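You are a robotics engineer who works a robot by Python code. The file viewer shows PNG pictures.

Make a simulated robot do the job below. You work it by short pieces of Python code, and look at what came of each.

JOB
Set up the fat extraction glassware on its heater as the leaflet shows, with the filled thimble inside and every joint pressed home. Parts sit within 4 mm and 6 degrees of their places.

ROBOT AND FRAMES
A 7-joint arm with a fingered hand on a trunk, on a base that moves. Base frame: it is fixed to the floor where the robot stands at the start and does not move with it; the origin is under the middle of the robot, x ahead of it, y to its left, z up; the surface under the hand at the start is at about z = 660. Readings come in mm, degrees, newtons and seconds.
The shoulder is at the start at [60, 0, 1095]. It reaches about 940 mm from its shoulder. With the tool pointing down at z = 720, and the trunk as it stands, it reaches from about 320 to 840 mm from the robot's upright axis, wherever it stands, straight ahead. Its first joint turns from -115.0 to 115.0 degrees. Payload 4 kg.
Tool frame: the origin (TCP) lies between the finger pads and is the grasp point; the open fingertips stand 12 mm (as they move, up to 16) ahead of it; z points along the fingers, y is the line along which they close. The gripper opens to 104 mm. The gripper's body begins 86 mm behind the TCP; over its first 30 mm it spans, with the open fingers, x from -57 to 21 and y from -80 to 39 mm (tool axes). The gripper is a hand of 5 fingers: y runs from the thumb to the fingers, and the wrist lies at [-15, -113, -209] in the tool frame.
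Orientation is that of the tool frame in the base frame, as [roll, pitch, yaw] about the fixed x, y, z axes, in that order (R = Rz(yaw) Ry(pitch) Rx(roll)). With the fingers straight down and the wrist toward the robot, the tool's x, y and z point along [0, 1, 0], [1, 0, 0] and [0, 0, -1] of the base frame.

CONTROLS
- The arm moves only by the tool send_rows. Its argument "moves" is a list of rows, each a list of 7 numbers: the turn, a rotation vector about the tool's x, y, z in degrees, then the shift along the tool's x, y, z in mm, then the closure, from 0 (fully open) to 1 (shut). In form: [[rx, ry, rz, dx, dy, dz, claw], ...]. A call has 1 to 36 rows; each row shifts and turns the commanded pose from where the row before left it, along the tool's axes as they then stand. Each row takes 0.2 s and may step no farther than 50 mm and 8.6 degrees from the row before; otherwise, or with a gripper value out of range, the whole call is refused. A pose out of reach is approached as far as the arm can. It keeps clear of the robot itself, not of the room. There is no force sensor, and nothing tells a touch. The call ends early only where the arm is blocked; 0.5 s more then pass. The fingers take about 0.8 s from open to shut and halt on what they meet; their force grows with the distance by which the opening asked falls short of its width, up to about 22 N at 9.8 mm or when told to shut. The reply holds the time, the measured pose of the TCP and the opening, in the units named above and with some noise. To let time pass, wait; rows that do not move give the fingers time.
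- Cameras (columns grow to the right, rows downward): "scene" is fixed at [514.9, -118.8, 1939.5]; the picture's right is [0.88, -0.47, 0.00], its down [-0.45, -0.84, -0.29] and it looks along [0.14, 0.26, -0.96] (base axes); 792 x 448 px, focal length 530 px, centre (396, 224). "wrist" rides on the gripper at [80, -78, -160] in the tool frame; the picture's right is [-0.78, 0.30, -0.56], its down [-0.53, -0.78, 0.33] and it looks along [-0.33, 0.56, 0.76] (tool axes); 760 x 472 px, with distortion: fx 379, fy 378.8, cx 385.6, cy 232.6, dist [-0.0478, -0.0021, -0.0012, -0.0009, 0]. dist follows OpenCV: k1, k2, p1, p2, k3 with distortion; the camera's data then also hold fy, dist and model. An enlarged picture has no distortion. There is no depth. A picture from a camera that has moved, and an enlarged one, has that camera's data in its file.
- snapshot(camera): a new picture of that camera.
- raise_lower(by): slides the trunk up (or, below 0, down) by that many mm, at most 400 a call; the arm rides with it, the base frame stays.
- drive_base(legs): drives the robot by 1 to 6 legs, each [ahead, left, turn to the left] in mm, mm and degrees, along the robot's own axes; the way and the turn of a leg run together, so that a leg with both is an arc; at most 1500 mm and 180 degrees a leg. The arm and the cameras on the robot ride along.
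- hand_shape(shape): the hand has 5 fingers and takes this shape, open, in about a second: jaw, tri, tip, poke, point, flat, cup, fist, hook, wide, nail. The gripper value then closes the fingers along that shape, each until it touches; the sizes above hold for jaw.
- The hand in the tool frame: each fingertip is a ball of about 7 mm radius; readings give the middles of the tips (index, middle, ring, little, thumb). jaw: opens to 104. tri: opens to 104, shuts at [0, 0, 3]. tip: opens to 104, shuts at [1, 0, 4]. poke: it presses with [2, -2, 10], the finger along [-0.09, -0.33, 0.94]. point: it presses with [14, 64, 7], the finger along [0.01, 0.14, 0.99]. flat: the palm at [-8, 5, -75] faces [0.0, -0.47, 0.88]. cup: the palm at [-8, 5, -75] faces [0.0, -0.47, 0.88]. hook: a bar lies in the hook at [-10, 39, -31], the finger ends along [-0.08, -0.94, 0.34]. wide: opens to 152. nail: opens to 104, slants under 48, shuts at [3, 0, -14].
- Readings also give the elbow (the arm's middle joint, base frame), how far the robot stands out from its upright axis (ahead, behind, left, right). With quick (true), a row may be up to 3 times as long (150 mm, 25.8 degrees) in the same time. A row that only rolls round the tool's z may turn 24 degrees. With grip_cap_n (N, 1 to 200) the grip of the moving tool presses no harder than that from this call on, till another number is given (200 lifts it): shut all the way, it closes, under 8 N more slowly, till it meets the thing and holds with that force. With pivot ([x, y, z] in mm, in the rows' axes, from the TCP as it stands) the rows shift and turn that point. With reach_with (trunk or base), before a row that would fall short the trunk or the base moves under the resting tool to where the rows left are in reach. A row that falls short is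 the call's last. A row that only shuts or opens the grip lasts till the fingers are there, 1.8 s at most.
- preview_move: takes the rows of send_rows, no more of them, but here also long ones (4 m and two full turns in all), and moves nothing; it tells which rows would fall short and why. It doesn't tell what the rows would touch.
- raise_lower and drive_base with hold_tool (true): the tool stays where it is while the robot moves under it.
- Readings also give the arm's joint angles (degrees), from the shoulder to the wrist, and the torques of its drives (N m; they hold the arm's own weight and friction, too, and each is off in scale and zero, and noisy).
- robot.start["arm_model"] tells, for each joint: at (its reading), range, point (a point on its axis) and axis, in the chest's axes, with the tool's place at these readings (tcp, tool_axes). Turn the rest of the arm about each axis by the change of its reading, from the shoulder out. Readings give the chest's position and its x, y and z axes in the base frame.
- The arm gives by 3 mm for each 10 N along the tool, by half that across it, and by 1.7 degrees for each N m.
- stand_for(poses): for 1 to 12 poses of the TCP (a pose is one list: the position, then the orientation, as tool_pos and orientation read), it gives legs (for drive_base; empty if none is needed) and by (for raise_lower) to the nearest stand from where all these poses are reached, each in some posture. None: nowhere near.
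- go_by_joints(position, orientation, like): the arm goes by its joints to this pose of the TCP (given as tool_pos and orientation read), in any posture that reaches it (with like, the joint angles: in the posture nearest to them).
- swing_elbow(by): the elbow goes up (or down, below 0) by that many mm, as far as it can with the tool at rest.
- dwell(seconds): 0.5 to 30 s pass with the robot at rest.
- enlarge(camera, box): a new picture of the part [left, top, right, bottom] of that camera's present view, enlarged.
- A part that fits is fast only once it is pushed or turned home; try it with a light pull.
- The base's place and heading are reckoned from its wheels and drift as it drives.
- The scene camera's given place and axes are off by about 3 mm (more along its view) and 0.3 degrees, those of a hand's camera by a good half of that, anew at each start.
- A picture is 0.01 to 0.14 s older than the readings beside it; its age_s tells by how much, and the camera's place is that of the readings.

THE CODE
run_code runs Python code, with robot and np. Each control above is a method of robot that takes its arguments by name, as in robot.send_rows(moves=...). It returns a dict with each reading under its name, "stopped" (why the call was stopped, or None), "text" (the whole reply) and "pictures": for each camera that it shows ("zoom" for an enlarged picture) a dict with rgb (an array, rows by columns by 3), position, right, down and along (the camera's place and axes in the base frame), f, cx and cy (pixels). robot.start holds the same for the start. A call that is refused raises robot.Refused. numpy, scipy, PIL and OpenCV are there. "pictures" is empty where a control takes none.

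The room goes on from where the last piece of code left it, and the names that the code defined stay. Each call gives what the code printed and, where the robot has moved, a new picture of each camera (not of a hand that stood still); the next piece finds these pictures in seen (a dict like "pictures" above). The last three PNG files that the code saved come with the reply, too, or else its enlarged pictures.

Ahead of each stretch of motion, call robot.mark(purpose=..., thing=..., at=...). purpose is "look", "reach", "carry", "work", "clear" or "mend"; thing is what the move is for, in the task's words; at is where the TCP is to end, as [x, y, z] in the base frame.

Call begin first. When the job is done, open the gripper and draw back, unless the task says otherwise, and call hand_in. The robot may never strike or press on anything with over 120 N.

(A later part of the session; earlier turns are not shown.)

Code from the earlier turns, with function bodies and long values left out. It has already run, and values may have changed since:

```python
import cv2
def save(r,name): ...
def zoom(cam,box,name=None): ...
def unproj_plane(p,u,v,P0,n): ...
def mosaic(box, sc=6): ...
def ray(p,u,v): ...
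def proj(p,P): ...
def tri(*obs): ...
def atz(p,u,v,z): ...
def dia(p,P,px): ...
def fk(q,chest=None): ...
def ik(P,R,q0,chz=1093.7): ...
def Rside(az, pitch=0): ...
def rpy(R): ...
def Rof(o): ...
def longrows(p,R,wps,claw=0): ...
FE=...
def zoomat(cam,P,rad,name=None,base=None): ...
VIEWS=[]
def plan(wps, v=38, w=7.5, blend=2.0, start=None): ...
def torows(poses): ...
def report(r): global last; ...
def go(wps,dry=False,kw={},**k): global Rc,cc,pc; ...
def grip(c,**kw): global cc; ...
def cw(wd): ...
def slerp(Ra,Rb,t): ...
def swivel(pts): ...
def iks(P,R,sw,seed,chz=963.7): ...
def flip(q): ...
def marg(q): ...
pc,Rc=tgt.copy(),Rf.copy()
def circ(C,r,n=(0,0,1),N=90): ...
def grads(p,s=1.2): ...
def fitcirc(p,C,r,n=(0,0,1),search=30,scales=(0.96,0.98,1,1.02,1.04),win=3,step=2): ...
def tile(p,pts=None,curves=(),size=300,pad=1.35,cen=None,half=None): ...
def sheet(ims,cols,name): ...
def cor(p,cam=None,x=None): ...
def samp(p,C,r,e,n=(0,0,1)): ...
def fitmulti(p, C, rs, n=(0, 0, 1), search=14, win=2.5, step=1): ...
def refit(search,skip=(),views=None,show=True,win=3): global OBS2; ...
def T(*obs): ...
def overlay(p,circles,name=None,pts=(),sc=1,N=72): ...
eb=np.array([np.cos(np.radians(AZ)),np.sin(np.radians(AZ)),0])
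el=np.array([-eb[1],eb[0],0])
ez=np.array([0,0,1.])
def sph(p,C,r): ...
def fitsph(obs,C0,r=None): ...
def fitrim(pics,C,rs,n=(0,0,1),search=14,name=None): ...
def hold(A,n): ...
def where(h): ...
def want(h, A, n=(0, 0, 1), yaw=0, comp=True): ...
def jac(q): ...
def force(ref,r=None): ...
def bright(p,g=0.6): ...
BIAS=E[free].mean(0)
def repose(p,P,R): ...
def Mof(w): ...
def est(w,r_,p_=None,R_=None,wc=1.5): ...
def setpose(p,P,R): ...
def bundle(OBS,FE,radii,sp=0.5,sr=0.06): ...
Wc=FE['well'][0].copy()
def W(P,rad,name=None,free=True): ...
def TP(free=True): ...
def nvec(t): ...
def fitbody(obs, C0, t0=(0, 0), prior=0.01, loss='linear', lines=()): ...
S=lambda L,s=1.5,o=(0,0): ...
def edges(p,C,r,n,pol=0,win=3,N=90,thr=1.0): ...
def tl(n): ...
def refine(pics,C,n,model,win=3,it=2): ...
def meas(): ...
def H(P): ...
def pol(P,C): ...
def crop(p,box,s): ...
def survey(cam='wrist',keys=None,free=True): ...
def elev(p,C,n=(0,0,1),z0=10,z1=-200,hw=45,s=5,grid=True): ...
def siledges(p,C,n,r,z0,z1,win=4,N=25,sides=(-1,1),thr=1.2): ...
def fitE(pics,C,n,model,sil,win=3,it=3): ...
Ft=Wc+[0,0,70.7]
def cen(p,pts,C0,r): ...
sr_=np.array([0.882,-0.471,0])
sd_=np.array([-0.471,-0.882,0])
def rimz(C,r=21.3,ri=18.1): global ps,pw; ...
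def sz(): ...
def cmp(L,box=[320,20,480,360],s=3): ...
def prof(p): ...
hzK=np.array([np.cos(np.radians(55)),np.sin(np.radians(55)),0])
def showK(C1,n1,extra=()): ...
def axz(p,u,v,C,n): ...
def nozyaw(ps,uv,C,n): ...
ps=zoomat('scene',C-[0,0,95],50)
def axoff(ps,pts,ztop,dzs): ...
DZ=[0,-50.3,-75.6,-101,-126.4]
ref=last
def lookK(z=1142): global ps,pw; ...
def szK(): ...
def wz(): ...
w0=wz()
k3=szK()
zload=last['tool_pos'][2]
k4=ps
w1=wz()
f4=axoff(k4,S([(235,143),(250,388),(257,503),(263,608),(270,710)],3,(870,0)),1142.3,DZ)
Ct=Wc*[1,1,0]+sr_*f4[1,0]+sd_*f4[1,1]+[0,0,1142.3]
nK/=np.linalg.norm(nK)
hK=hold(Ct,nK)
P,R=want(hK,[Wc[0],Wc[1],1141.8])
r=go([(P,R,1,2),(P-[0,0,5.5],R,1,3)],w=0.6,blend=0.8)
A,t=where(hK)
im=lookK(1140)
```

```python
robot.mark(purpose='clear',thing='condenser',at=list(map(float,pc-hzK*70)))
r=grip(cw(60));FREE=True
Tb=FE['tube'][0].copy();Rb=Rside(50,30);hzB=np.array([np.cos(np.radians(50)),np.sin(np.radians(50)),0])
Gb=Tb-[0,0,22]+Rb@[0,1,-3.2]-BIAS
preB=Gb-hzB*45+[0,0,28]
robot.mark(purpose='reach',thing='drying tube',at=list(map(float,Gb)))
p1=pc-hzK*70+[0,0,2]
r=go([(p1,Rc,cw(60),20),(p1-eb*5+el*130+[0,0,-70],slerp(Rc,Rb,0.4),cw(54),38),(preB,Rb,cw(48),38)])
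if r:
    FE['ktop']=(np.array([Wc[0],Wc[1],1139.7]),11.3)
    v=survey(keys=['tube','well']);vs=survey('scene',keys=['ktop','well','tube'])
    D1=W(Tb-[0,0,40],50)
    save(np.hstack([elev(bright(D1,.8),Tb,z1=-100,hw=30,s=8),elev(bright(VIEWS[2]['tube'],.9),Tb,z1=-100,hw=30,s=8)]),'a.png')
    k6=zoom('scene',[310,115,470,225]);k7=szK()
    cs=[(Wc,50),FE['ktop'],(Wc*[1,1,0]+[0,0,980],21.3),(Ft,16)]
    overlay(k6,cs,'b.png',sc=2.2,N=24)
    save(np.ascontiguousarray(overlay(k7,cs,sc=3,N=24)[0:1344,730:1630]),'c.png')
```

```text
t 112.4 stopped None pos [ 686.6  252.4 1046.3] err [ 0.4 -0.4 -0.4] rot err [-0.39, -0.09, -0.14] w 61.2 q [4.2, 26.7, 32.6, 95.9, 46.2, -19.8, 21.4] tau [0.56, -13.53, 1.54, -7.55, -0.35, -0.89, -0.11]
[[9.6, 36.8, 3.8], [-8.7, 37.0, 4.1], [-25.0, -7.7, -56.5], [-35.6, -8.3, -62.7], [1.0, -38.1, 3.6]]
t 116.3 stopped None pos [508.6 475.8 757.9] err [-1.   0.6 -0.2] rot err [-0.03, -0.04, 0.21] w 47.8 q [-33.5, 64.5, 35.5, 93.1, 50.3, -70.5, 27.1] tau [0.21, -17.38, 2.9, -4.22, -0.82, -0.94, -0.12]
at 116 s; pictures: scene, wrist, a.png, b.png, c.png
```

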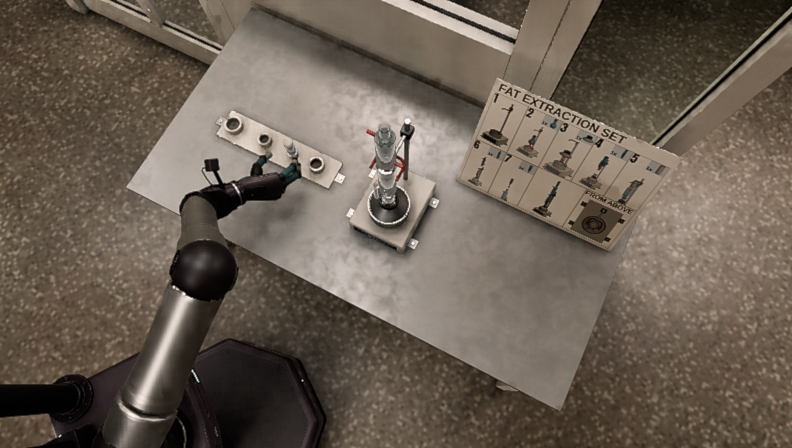

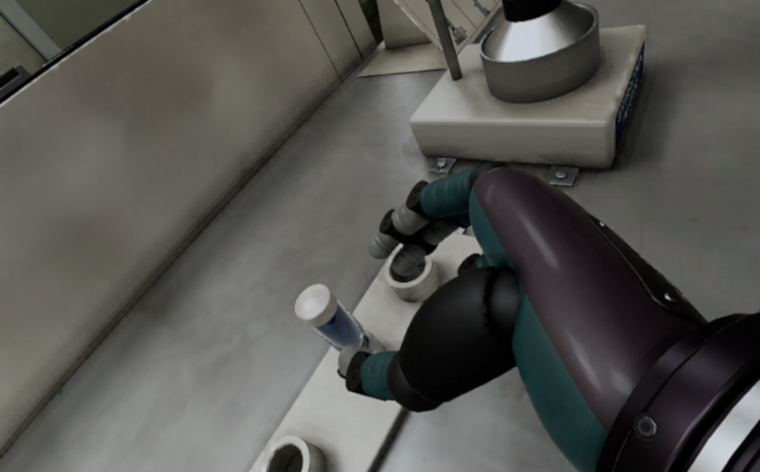

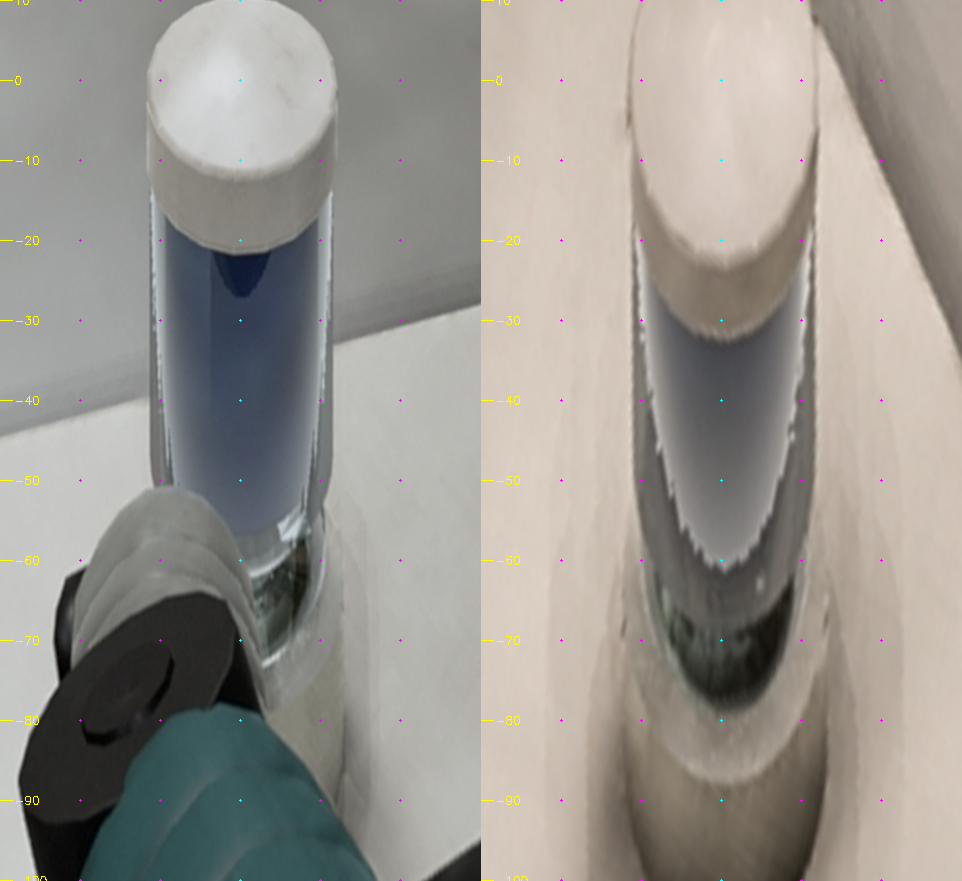

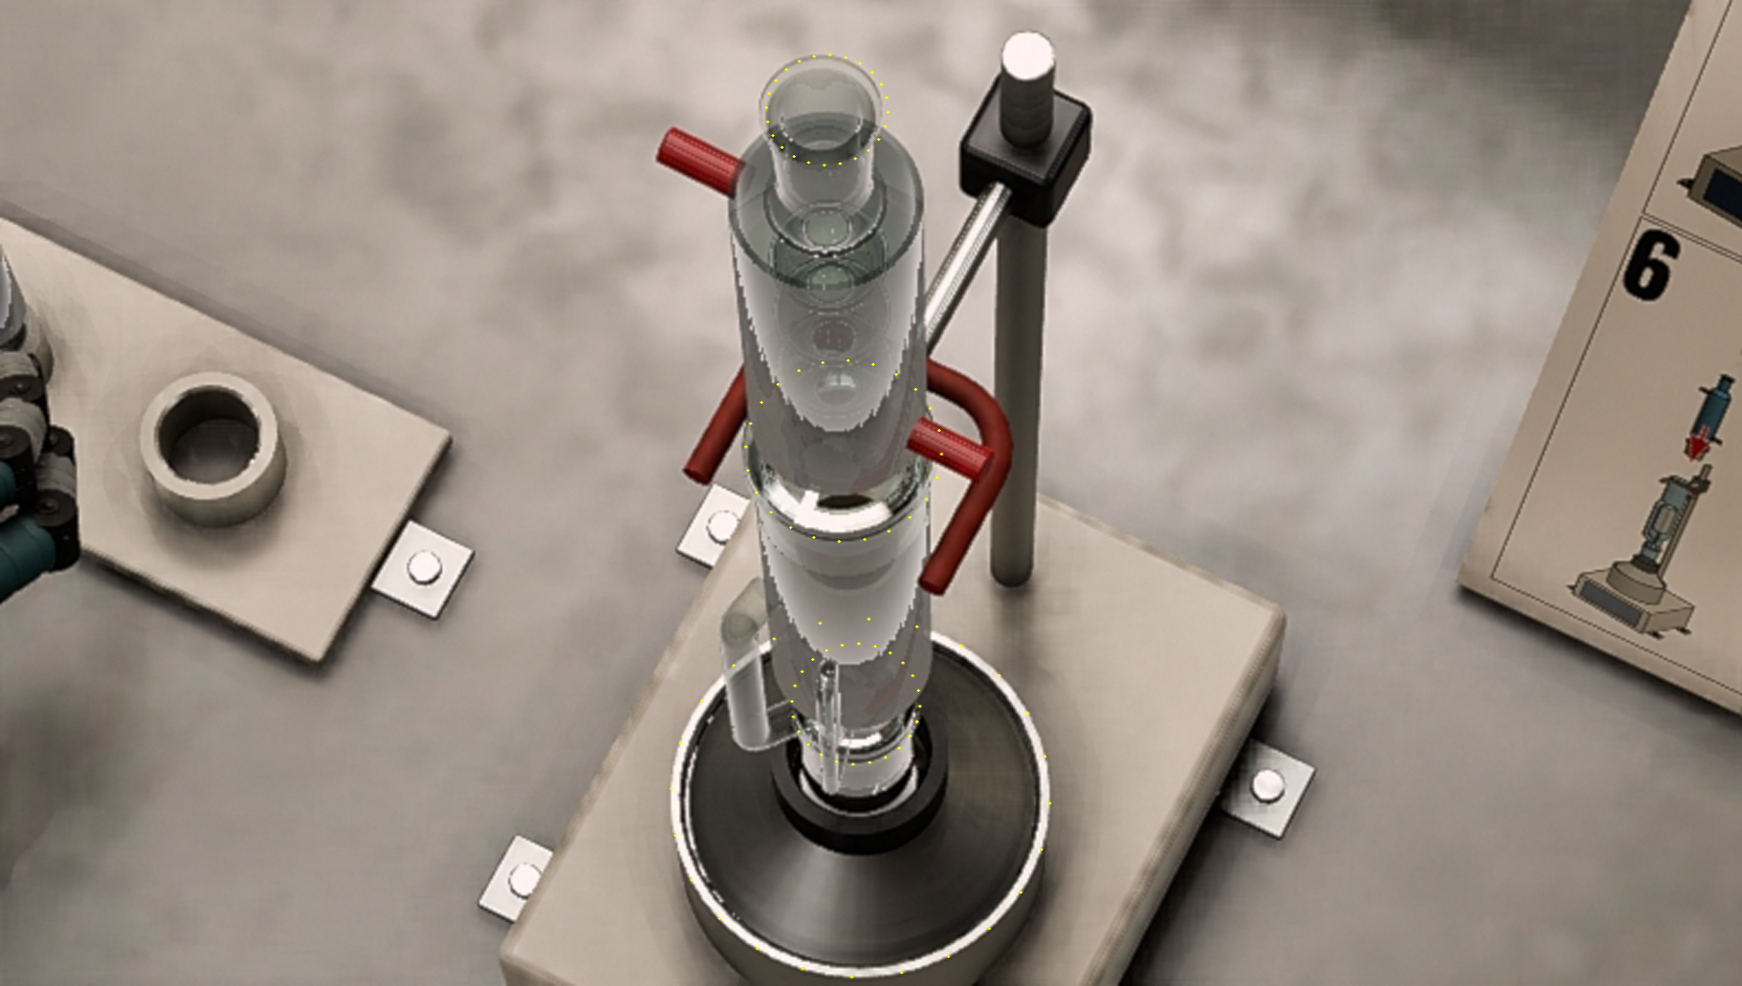

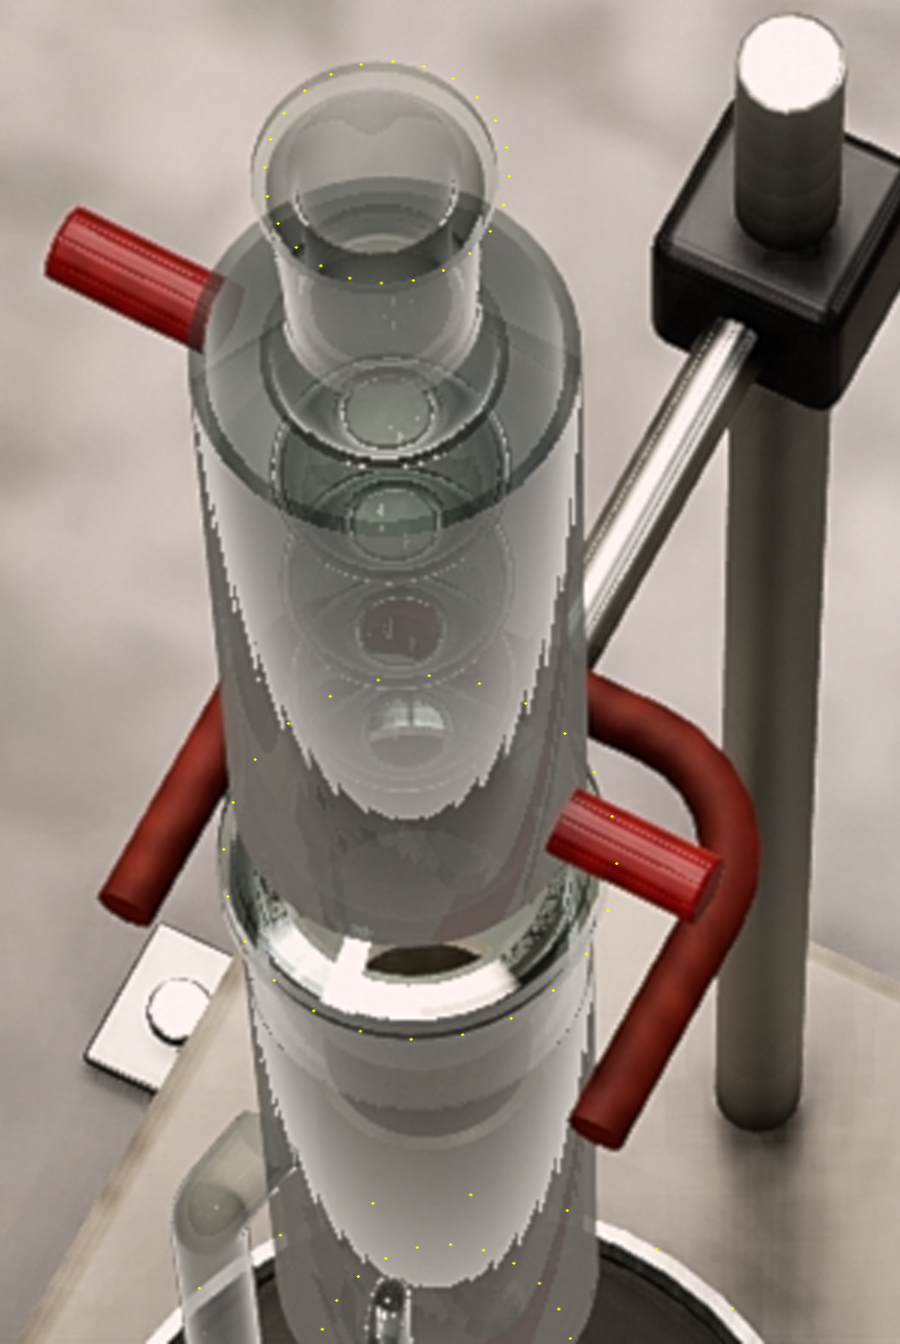

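```python
Kc=atz(cor(k7),*S([(374,172)],3,(730,0))[0],1139.7);print(H(Kc))
Gb=Tb-[0,0,24]+Rb@[0,1,-3.2]-BIAS
r=go([(Gb-hzB*15+[0,0,5],Rb,cw(46),20),(Gb,Rb,cw(44),10)],blend=1.5)
overlay(W(Tb-[0,0,20],40),[FE['tube']],'c.png')
r=grip(1.0)
offB=Gb-Tb
hovB=Kc+[0,0,85+8]+offB
robot.mark(purpose='carry',thing='drying tube',at=list(map(float,Kc+[0,0,60]+offB)))
r=go([(Gb+[0,0,30],Rb,1,12),(Gb+[0,0,70],Rb,1,26),(hovB+el*150-eb*0+[0,0,-50],Rb,1,38),(hovB+el*60+[0,0,8],Rb,1,30),(hovB,Rb,1,16)])
if r:
    print(r['fingertips'])
    C=Kc+[0,0,93]
    pw=W(C-[0,0,45],60);ps=zoomat('scene',C-[0,0,55],40)
    cs=[(C,11.8),(C-[0,0,47],11.3),(C-[0,0,85],6),(Kc,11.3)]
    overlay(pw,cs,'a.png',sc=1.5,N=36);overlay(ps,cs,'b.png',sc=1.5,N=36);
```

```text
[  -0.6    1.  1139.7]
t 117.8 stopped None pos [540.  509.9 728.6] err [1.5 0.2 0.5] rot err [0.03, 0.04, 0.19] w 43.8 q [-36.1, 71.5, 33.9, 81.0, 49.6, -66.8, 23.5] tau [-0.03, -18.74, 3.09, -4.56, -0.72, -0.87, -0.15]
t 119.8 stopped None pos [540.2 509.8 728.3] err [1.7 0.1 0.2] rot err [0.03, 0.04, 0.19] w 15.4 q [-36.0, 71.6, 33.9, 81.0, 49.6, -66.7, 23.5] tau [0.54, -19.43, 3.05, -4.52, -0.8, -1.0, -0.08]
[[7.5, 14.4, 4.5], [-9.9, 15.0, 4.6], [-24.6, -6.3, -62.1], [-35.0, -7.1, -68.8], [1.3, -17.0, 3.3]]
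t 125.1 stopped None pos [ 684.6  251.3 1210.8] err [ 0.7 -1.   0.7] rot err [-0.08, 0.06, 0.2] w 15.0 q [15.8, 25.0, 58.3, 72.9, 113.3, -39.2, -58.1] tau [0.43, -12.3, 2.3, -7.91, -0.64, 0.93, -0.04]
[[7.5, 14.4, 4.5], [-8.9, 14.9, 3.2], [-25.4, -3.8, -65.5], [-37.4, -5.1, -69.2], [1.3, -17.0, 3.3]]
at 125 s; pictures: scene, wrist, c.png, a.png, b.png
```

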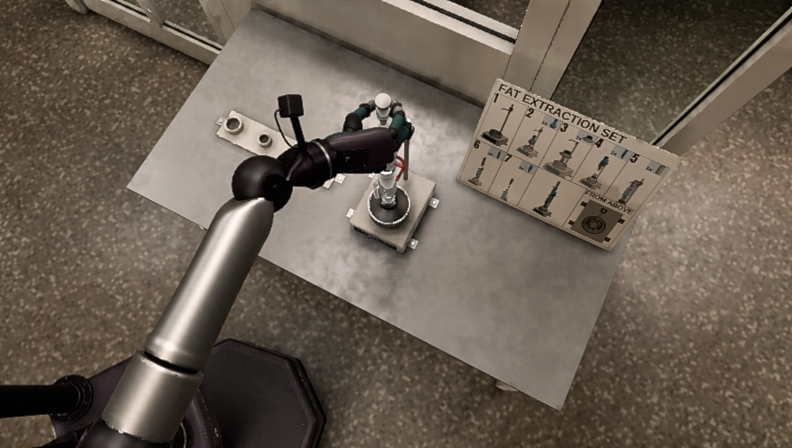

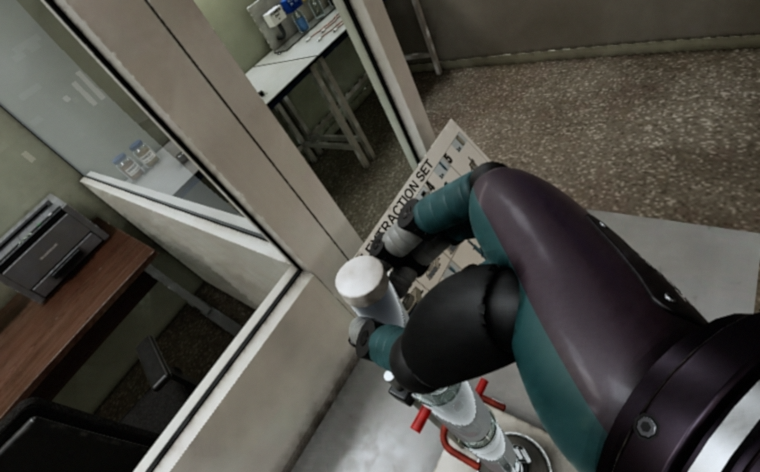

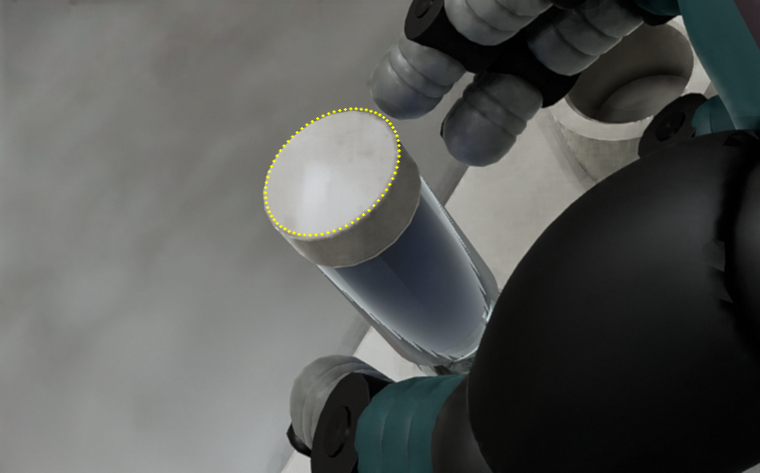

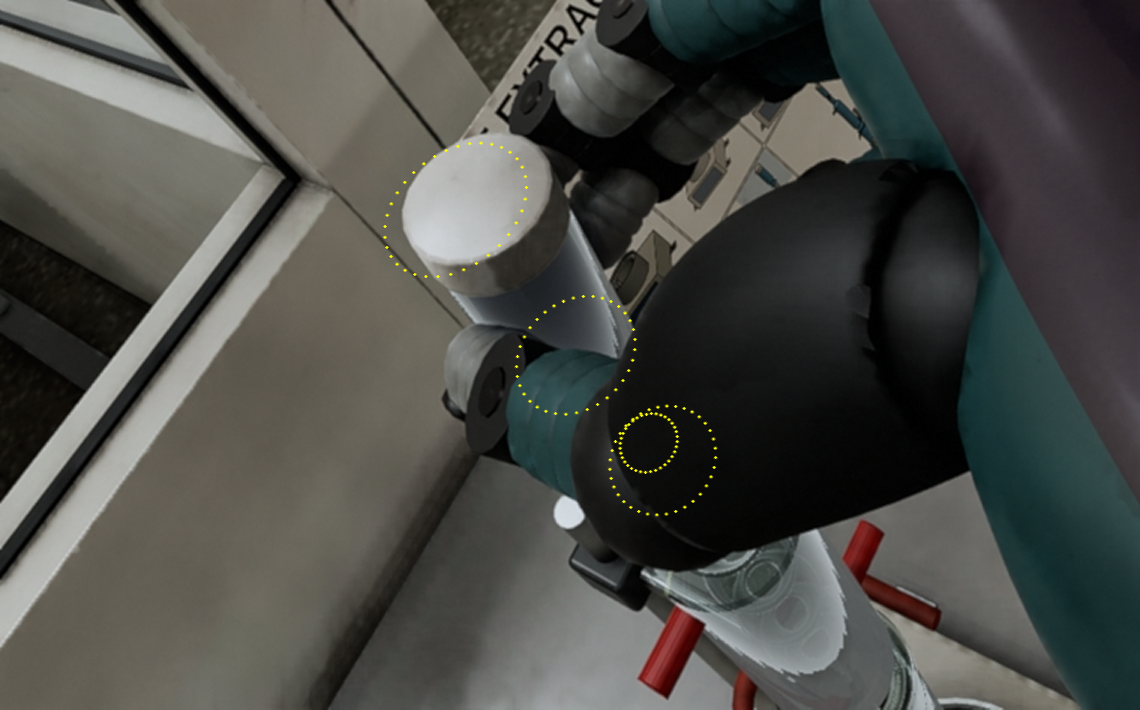

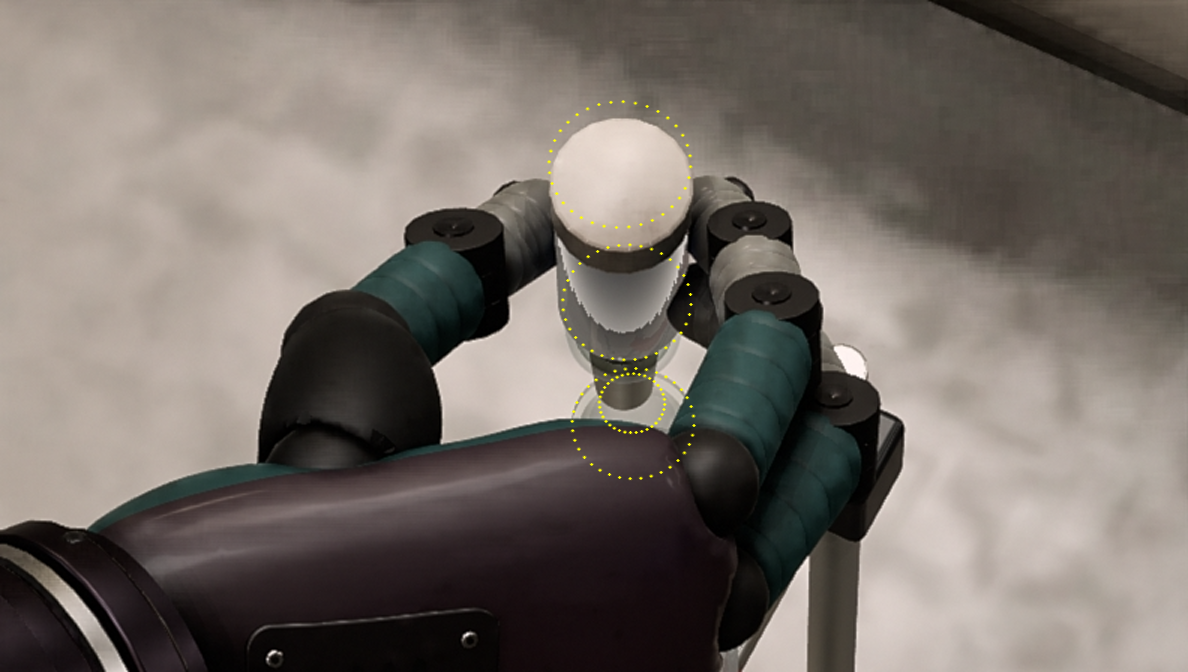

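```python
save(crop(ps,[330,60,500,300],5),'b.png')
C0=C+sd_*3.5;n0=ez+sd_*0.1-sr_*-0.02;n0/=np.linalg.norm(n0)
obs=[(pw,11.8,0,S([(402,215),(420,170),(470,138),(505,132),(540,146),(553,180),(530,228),(480,259),(440,264),(412,245)])),
(pw,11.8,-8,S([(568,205),(558,252),(520,283),(470,297),(445,288)])),
(ps,11.8,0,S([(549,185),(570,140),(622,118),(672,138),(693,185),(672,230),(622,250),(570,228)])),
(ps,11.8,-8,S([(580,256),(624,273),(670,255)]))]
C1,n1=fitbody(obs,C0,tl(n0),lines=[(pw,11.3,S([(572,215),(605,275),(630,325),(458,302),(470,322)])),(ps,11.3,S([(555,240),(558,300),(689,240)]))])
C1,n1=fitE([pw,ps],C1,n1,[(11.8,0,0),(11.8,-8,0)],[(pw,11.3,-10,-40),(ps,11.3,-10,-40)],win=3,it=2)
cs=[(C1,11.8,n1),(C1-n1*47,11.3,n1),(C1-n1*58,10.3,n1),(C1-n1*85,5.6,n1),(Kc,11.3)]
save(np.hstack([overlay(ps,cs,sc=5,N=24)[300:1500,1650:2500],crop(ps,[330,60,500,300],5)]),'b.png');overlay(pw,cs,'a.png',sc=1.5,N=36)
print(H(C1-n1*85),H(Kc))
```

```text
C [ 684.2  250.1 1233.9] tilt [-1.06, -5.12] sd [0.13, 0.09, 0.18, 0.34, 0.24] res 0.57 2.1
C [ 683.9  250.  1234.2] tilt [-1.11, -4.91] sd [0.06, 0.05, 0.09, 0.17, 0.15] res 0.74 3.3
C [ 683.9  250.  1234.2] tilt [-1.07, -4.9] sd [0.06, 0.05, 0.09, 0.17, 0.15] res 0.75 3.0
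[   0.9    3.7 1149.5] [  -0.6    1.  1139.7]
at 125 s; pictures: b.png, a.png
```

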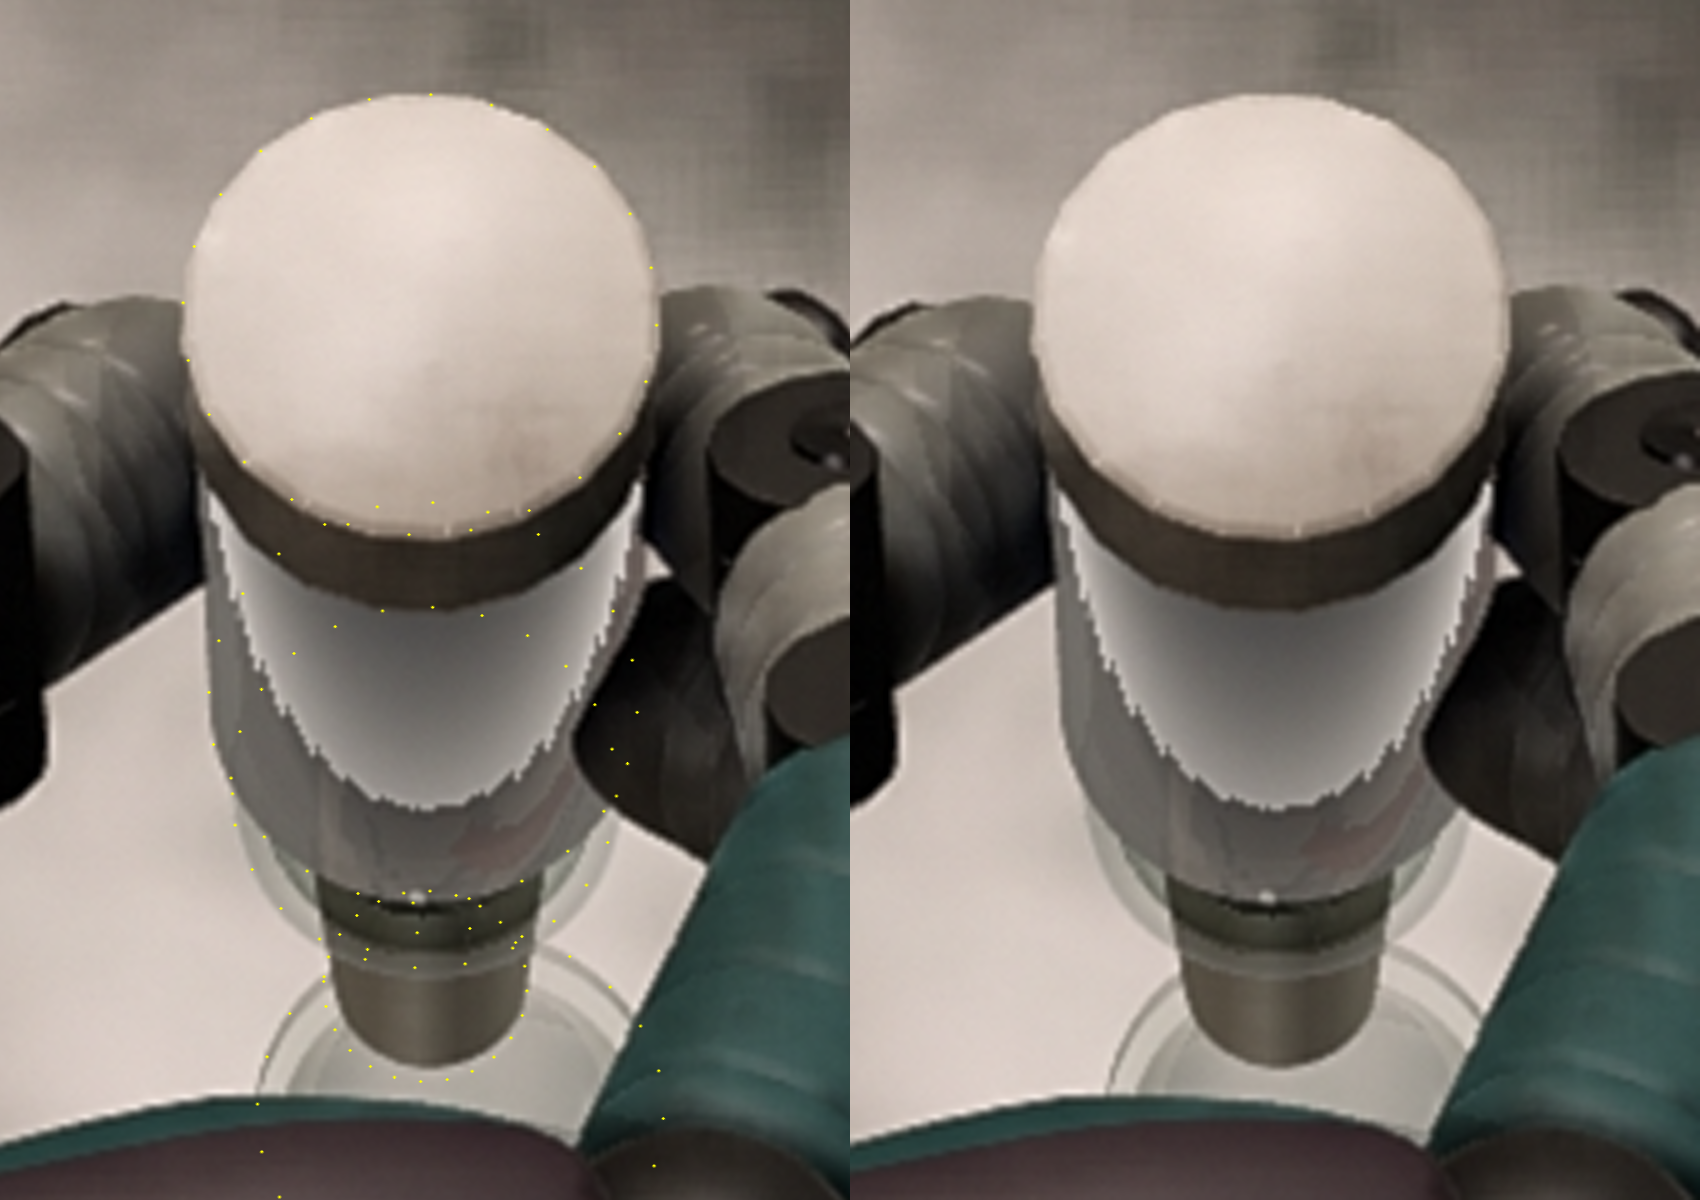

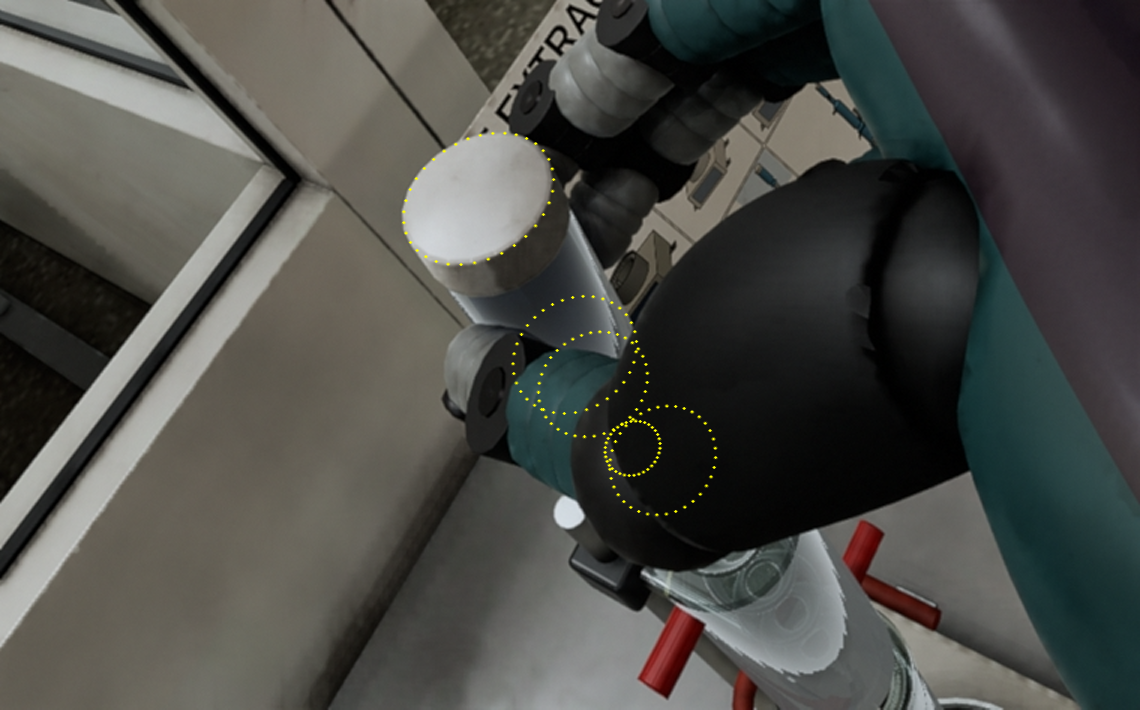

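```python
hB=hold(C1-n1*85+sr_*0.25,n1)
P,R=want(hB,Kc+[0,0,3])
r=go([(P,R,1,4)],w=2,blend=1)
A,t=where(hB);n=nvec(t);C=A+n*85;print(H(A),t)
def lookB(C,n,free=True):
    global pw,ps
    pw=W(C-[0,0,25],45,free=free);ps=zoom('scene',[320,92,452,166])
    x_,e=fitrim([pw,ps],C,[(11.8,0)],n=n,search=14)
    C1,n1=fitE([pw,ps],x_,n,[(11.8,0,0),(11.8,-8,0)],[(pw,11.3,-10,-40),(ps,11.3,-10,-45)],win=3,it=2)
    cs=[(C1,11.8,n1),(C1-n1*47,11.3,n1),(C1-n1*58,10.3,n1),(C1-n1*85,5.1,n1),(Kc,11.3)]
    save(np.hstack([overlay(ps,cs,sc=4,N=24)[0:1200,1200:1900],crop(ps,[300,0,475,300],4)]),'b.png');overlay(pw,cs,'a.png',N=36)
    print('top',H(C1),'tip',H(C1-n1*85),'neck',H(Kc));return C1,n1
C1,n1=lookB(C,n)
```

```text
t 126.1 stopped None pos [ 685.   254.  1205.2] err [-0.1 -0.5  1.6] rot err [0.15, 0.18, -0.24] w 13.3 q [13.1, 26.1, 57.8, 70.6, 112.3, -43.9, -61.8] tau [0.19, -12.09, 2.85, -8.32, -0.55, 0.69, -0.11]
[  -0.9    1.7 1143.7] [ 0.1 -0.1]
C [ 683.8  255.9 1228. ] tilt [-1.48, -0.28] sd [0.06, 0.05, 0.09, 0.22, 0.15] res 0.95 5.4
C [ 683.8  255.9 1227.8] tilt [-2.47, -0.16] sd [0.06, 0.05, 0.09, 0.19, 0.18] res 0.89 4.5
top [  -1.2    3.6 1227.8] tip [   1.9    1.7 1142.9] neck [  -0.6    1.  1139.7]
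at 126 s; pictures: scene, wrist, b.png, a.png
```

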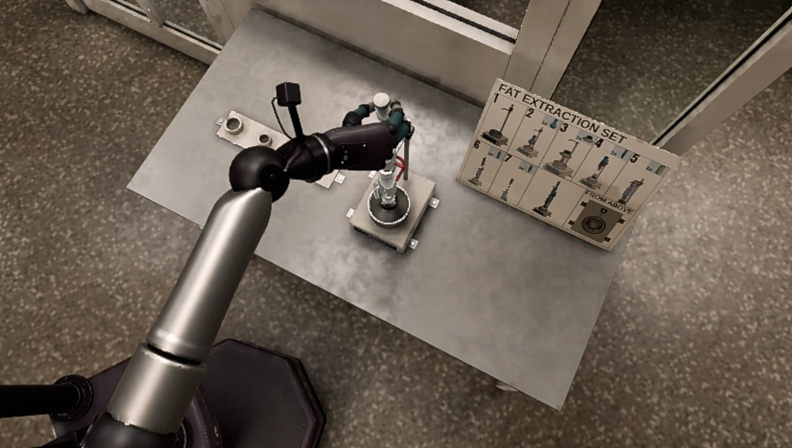

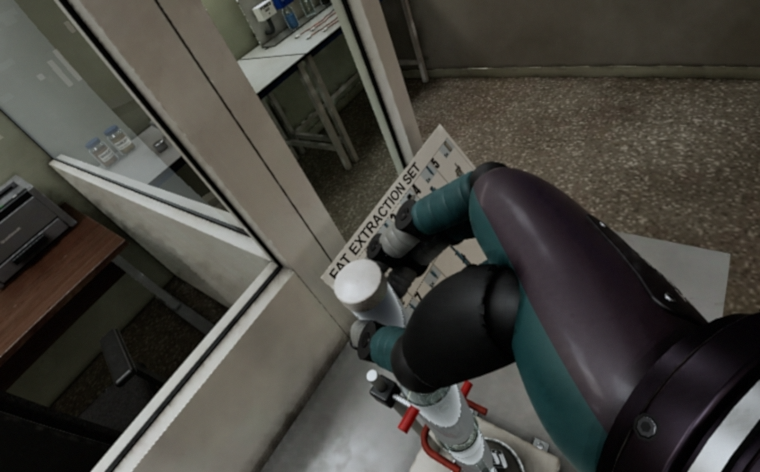

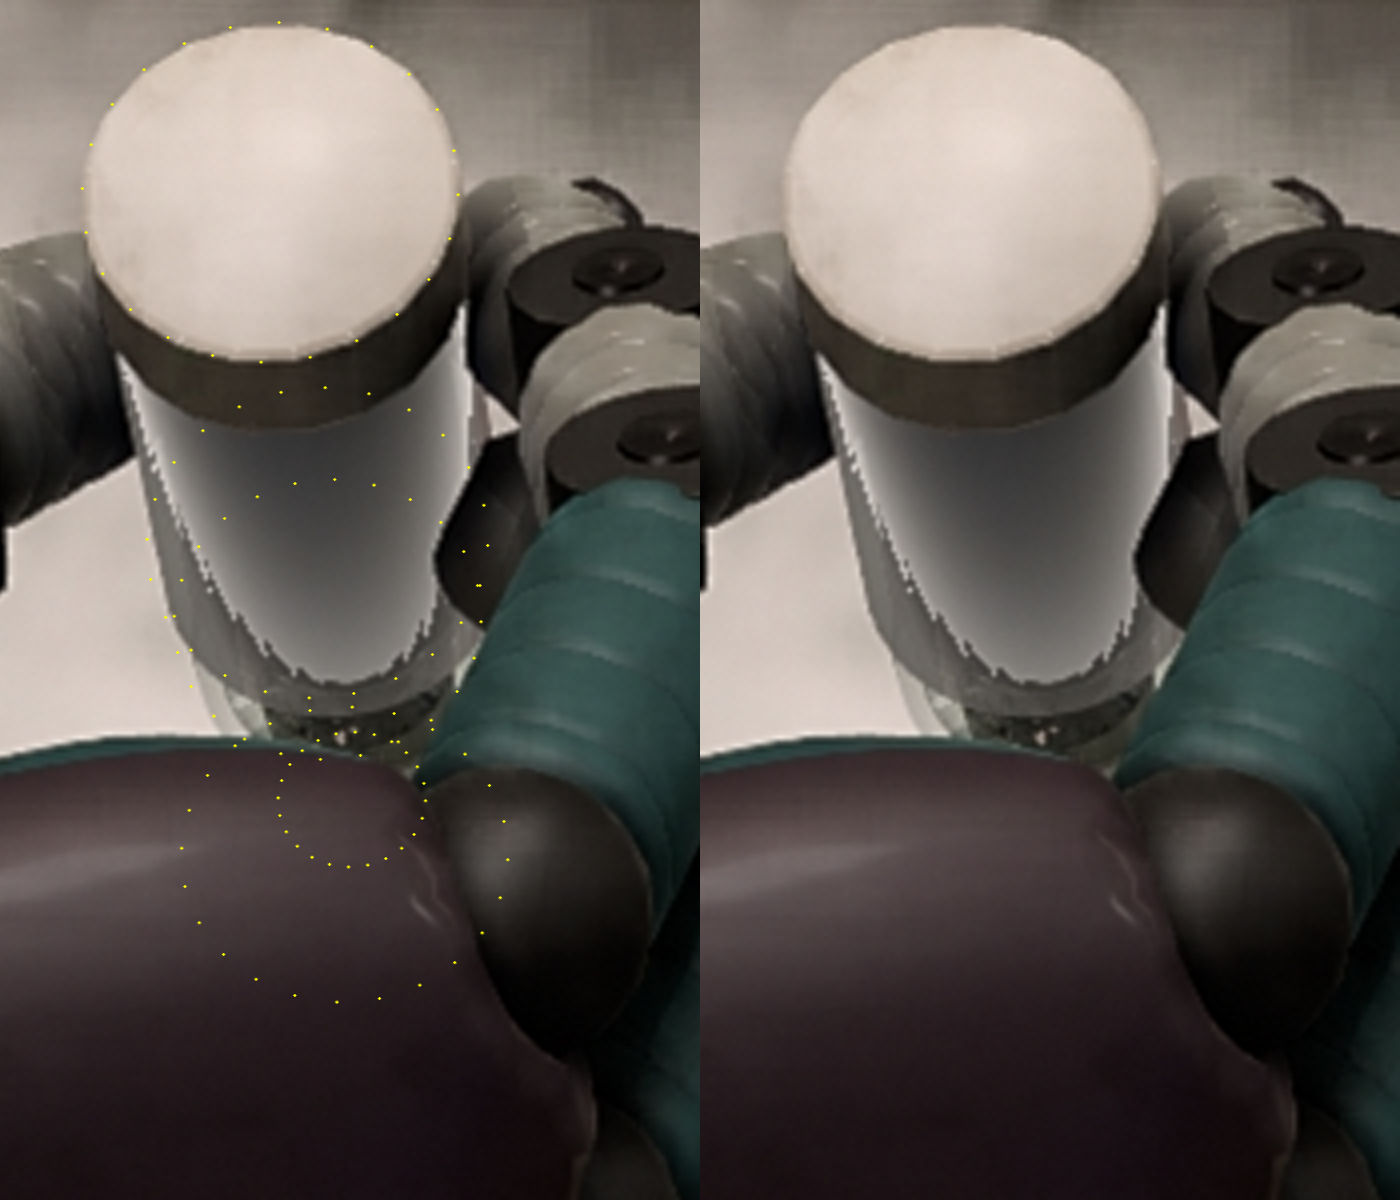

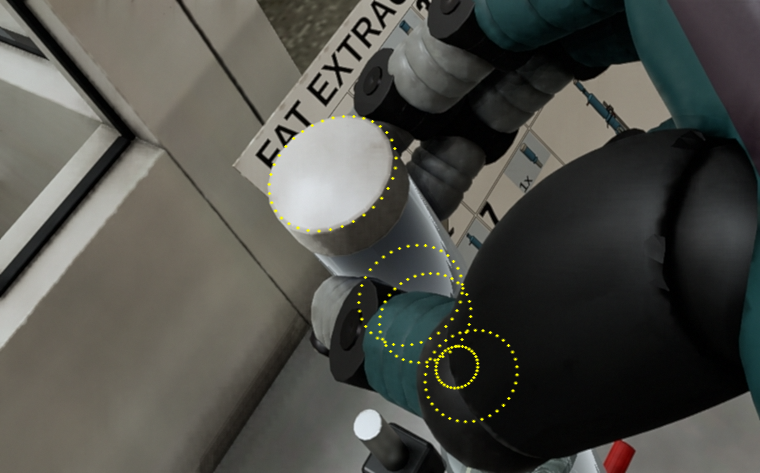

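```python
O=(1200,0)
low=S([(168,610),(187,655),(230,688),(290,711),(340,716),(400,705),(440,682)],4,O)
obs=[(ps,11.3,-47,low),(ps,11.8,0,edges(ps,C1,11.8,n1,0,3)[::5]),(pw,11.8,0,edges(pw,C1,11.8,n1,0,3)[::8]),(ps,10.3,-58.7,S([(195,670),(213,725)],4,O))]
C2,n2=fitbody(obs,C1,tl(n1),lines=[(ps,11.3,S([(118,380),(135,460),(160,580)],4,O))],loss='soft_l1')
cs=[(C2,11.8,n2),(C2-n2*47,11.3,n2),(C2-n2*58.7,10.3,n2),(C2-n2*85,5.1,n2),(Kc,11.3)]
save(overlay(ps,cs,sc=4,N=24)[0:1100,1200:1900],'b.png');overlay(pw,cs,'a.png',N=36)
print('top',H(C2),'tip',H(C2-n2*85),'neck',H(Kc),last['fingertips'])
```

```text
C [ 684.   256.1 1227.7] tilt [-2.5, 2.28] sd [0.13, 0.13, 0.2, 0.18, 0.28] res 0.5 2.0
top [  -1.     3.6 1227.7] tip [   0.1   -1.3 1142.8] neck [  -0.6    1.  1139.7] [[8.6, 12.4, 4.2], [-9.1, 13.3, 4.0], [-25.4, -3.8, -65.5], [-37.4, -5.1, -69.2], [-0.8, -16.8, 3.1]]
at 126 s; pictures: b.png, a.png
```

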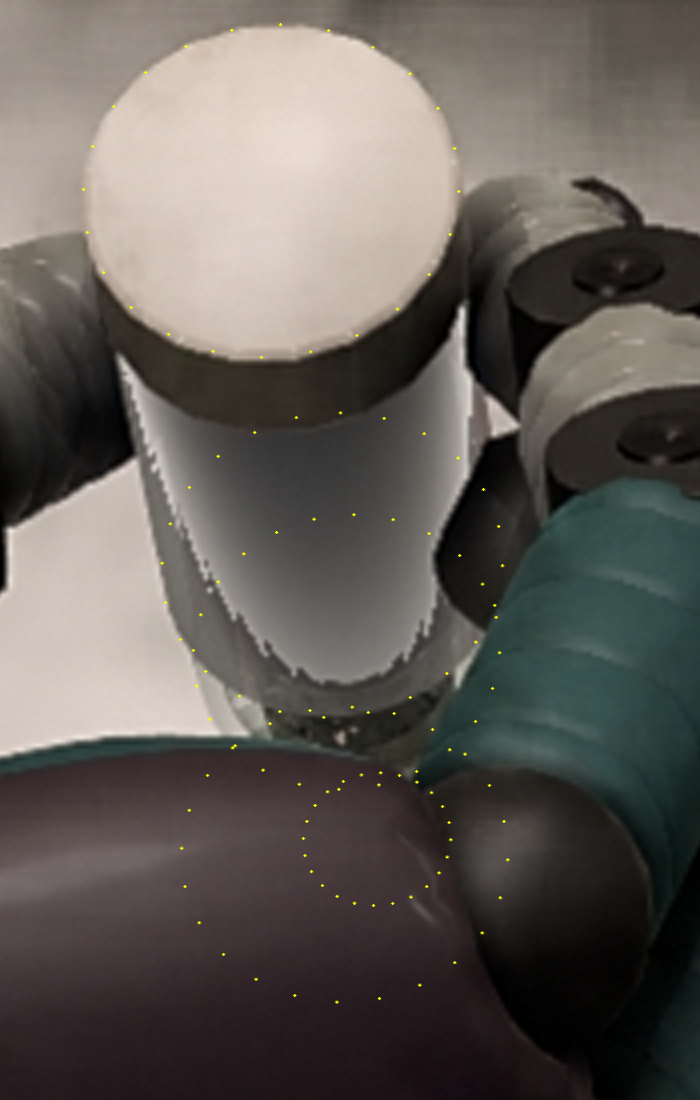

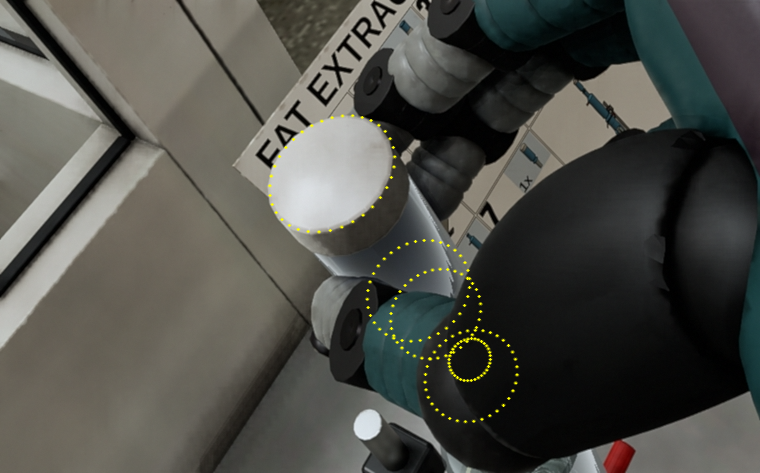

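```python
sl=siledges(pw,C1,(n1+n2)/np.linalg.norm(n1+n2),11.3,-11,-42,win=6,N=8,sides=(1,))+siledges(pw,C1,(n1+n2)/np.linalg.norm(n1+n2),11.3,-11,-20,win=6,N=4,sides=(-1,))
print(np.round(sl,0).tolist())
C3,n3=fitbody(obs,C2,tl(n2),lines=[(ps,11.3,S([(118,380),(135,460),(160,580)],4,O)),(pw,11.3,sl)],loss='soft_l1')
print('top',H(C3),'tip',H(C3-n3*85))
im=overlay(pw,[(C3,11.8,n3),(C3-n3*30,11.3,n3),(C3-n3*47,11.3,n3)],sc=2.5,N=36)
for u in sl: cv2.circle(im,(int(u[0]*2.5),int(u[1]*2.5)),3,(255,0,0),-1)
save(im[200:900,600:1300],'a.png')
```

```text
[[407.0, 171.0], [414.0, 184.0], [422.0, 195.0], [430.0, 207.0], [438.0, 218.0], [438.0, 232.0], [444.0, 243.0], [449.0, 254.0], [303.0, 245.0], [311.0, 251.0], [318.0, 258.0], [325.0, 265.0]]
C [ 684.   256.1 1227.6] tilt [-2.46, 1.91] sd [0.12, 0.1, 0.17, 0.18, 0.29] res 0.67 8.8
top [  -1.     3.6 1227.6] tip [   0.4   -0.8 1142.7]
at 126 s; pictures: a.png
```

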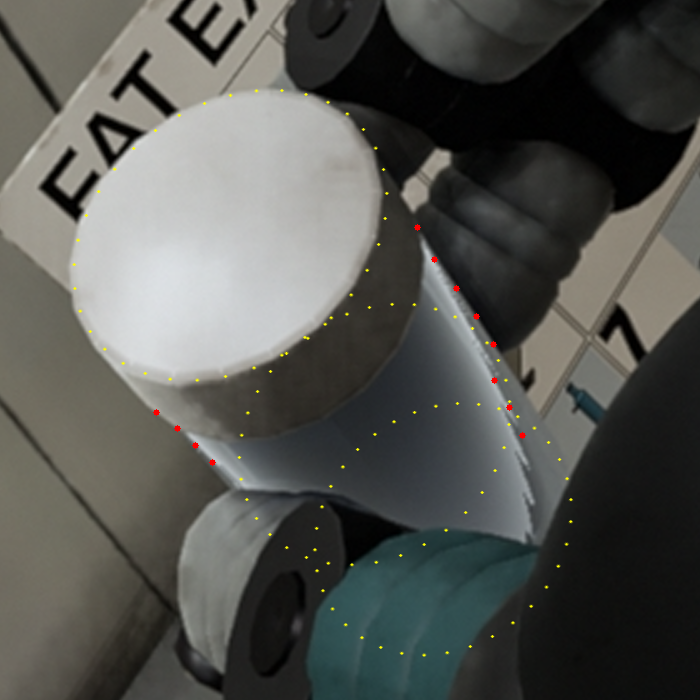

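```python
hB=hold(C2-n2*85,n2);ref=last
P,R=want(hB,Kc+[0,0,1.5])
r=go([(P,R,1,4),(P-[0,0,19],R,1,5)],w=2,blend=1)
FREE=False
A,t=where(hB);n=nvec(t);C=A+n*85;print(H(A),t,force(ref),r['fingertips'])
C1,n1=lookB(C,n,free=False)
```

```text
t 128.1 stopped None pos [ 687.5  251.6 1192.9] err [ 1.6 -1.9  9.9] rot err [0.11, -0.65, -0.28] w 15.0 q [14.3, 26.9, 58.3, 71.6, 113.6, -42.8, -60.7] tau [-1.48, -4.09, 1.65, 0.6, 0.95, -1.61, -0.87]
[  -0.9   -1.7 1130.7] [-0.8 -0. ] [ 4.4 -0.7 16.1] [[10.2, 15.6, 4.0], [-9.2, 13.0, 3.4], [-25.4, -3.8, -65.5], [-37.4, -5.1, -69.2], [5.9, -14.8, 2.1]]
C [ 688.9  248.8 1213.5] tilt [-0.21, 0.28] sd [0.11, 0.07, 0.2, 0.33, 0.37] res 1.38 3.8
C [ 689.1  249.  1213.1] tilt [0.3, 0.7] sd [0.11, 0.07, 0.18, 0.3, 0.26] res 1.2 3.8
top [  -0.9   -5.1 1213.1] tip [  -1.8   -5.7 1128.1] neck [  -0.6    1.  1139.7]
at 128 s; pictures: scene, wrist, b.png, a.png
```

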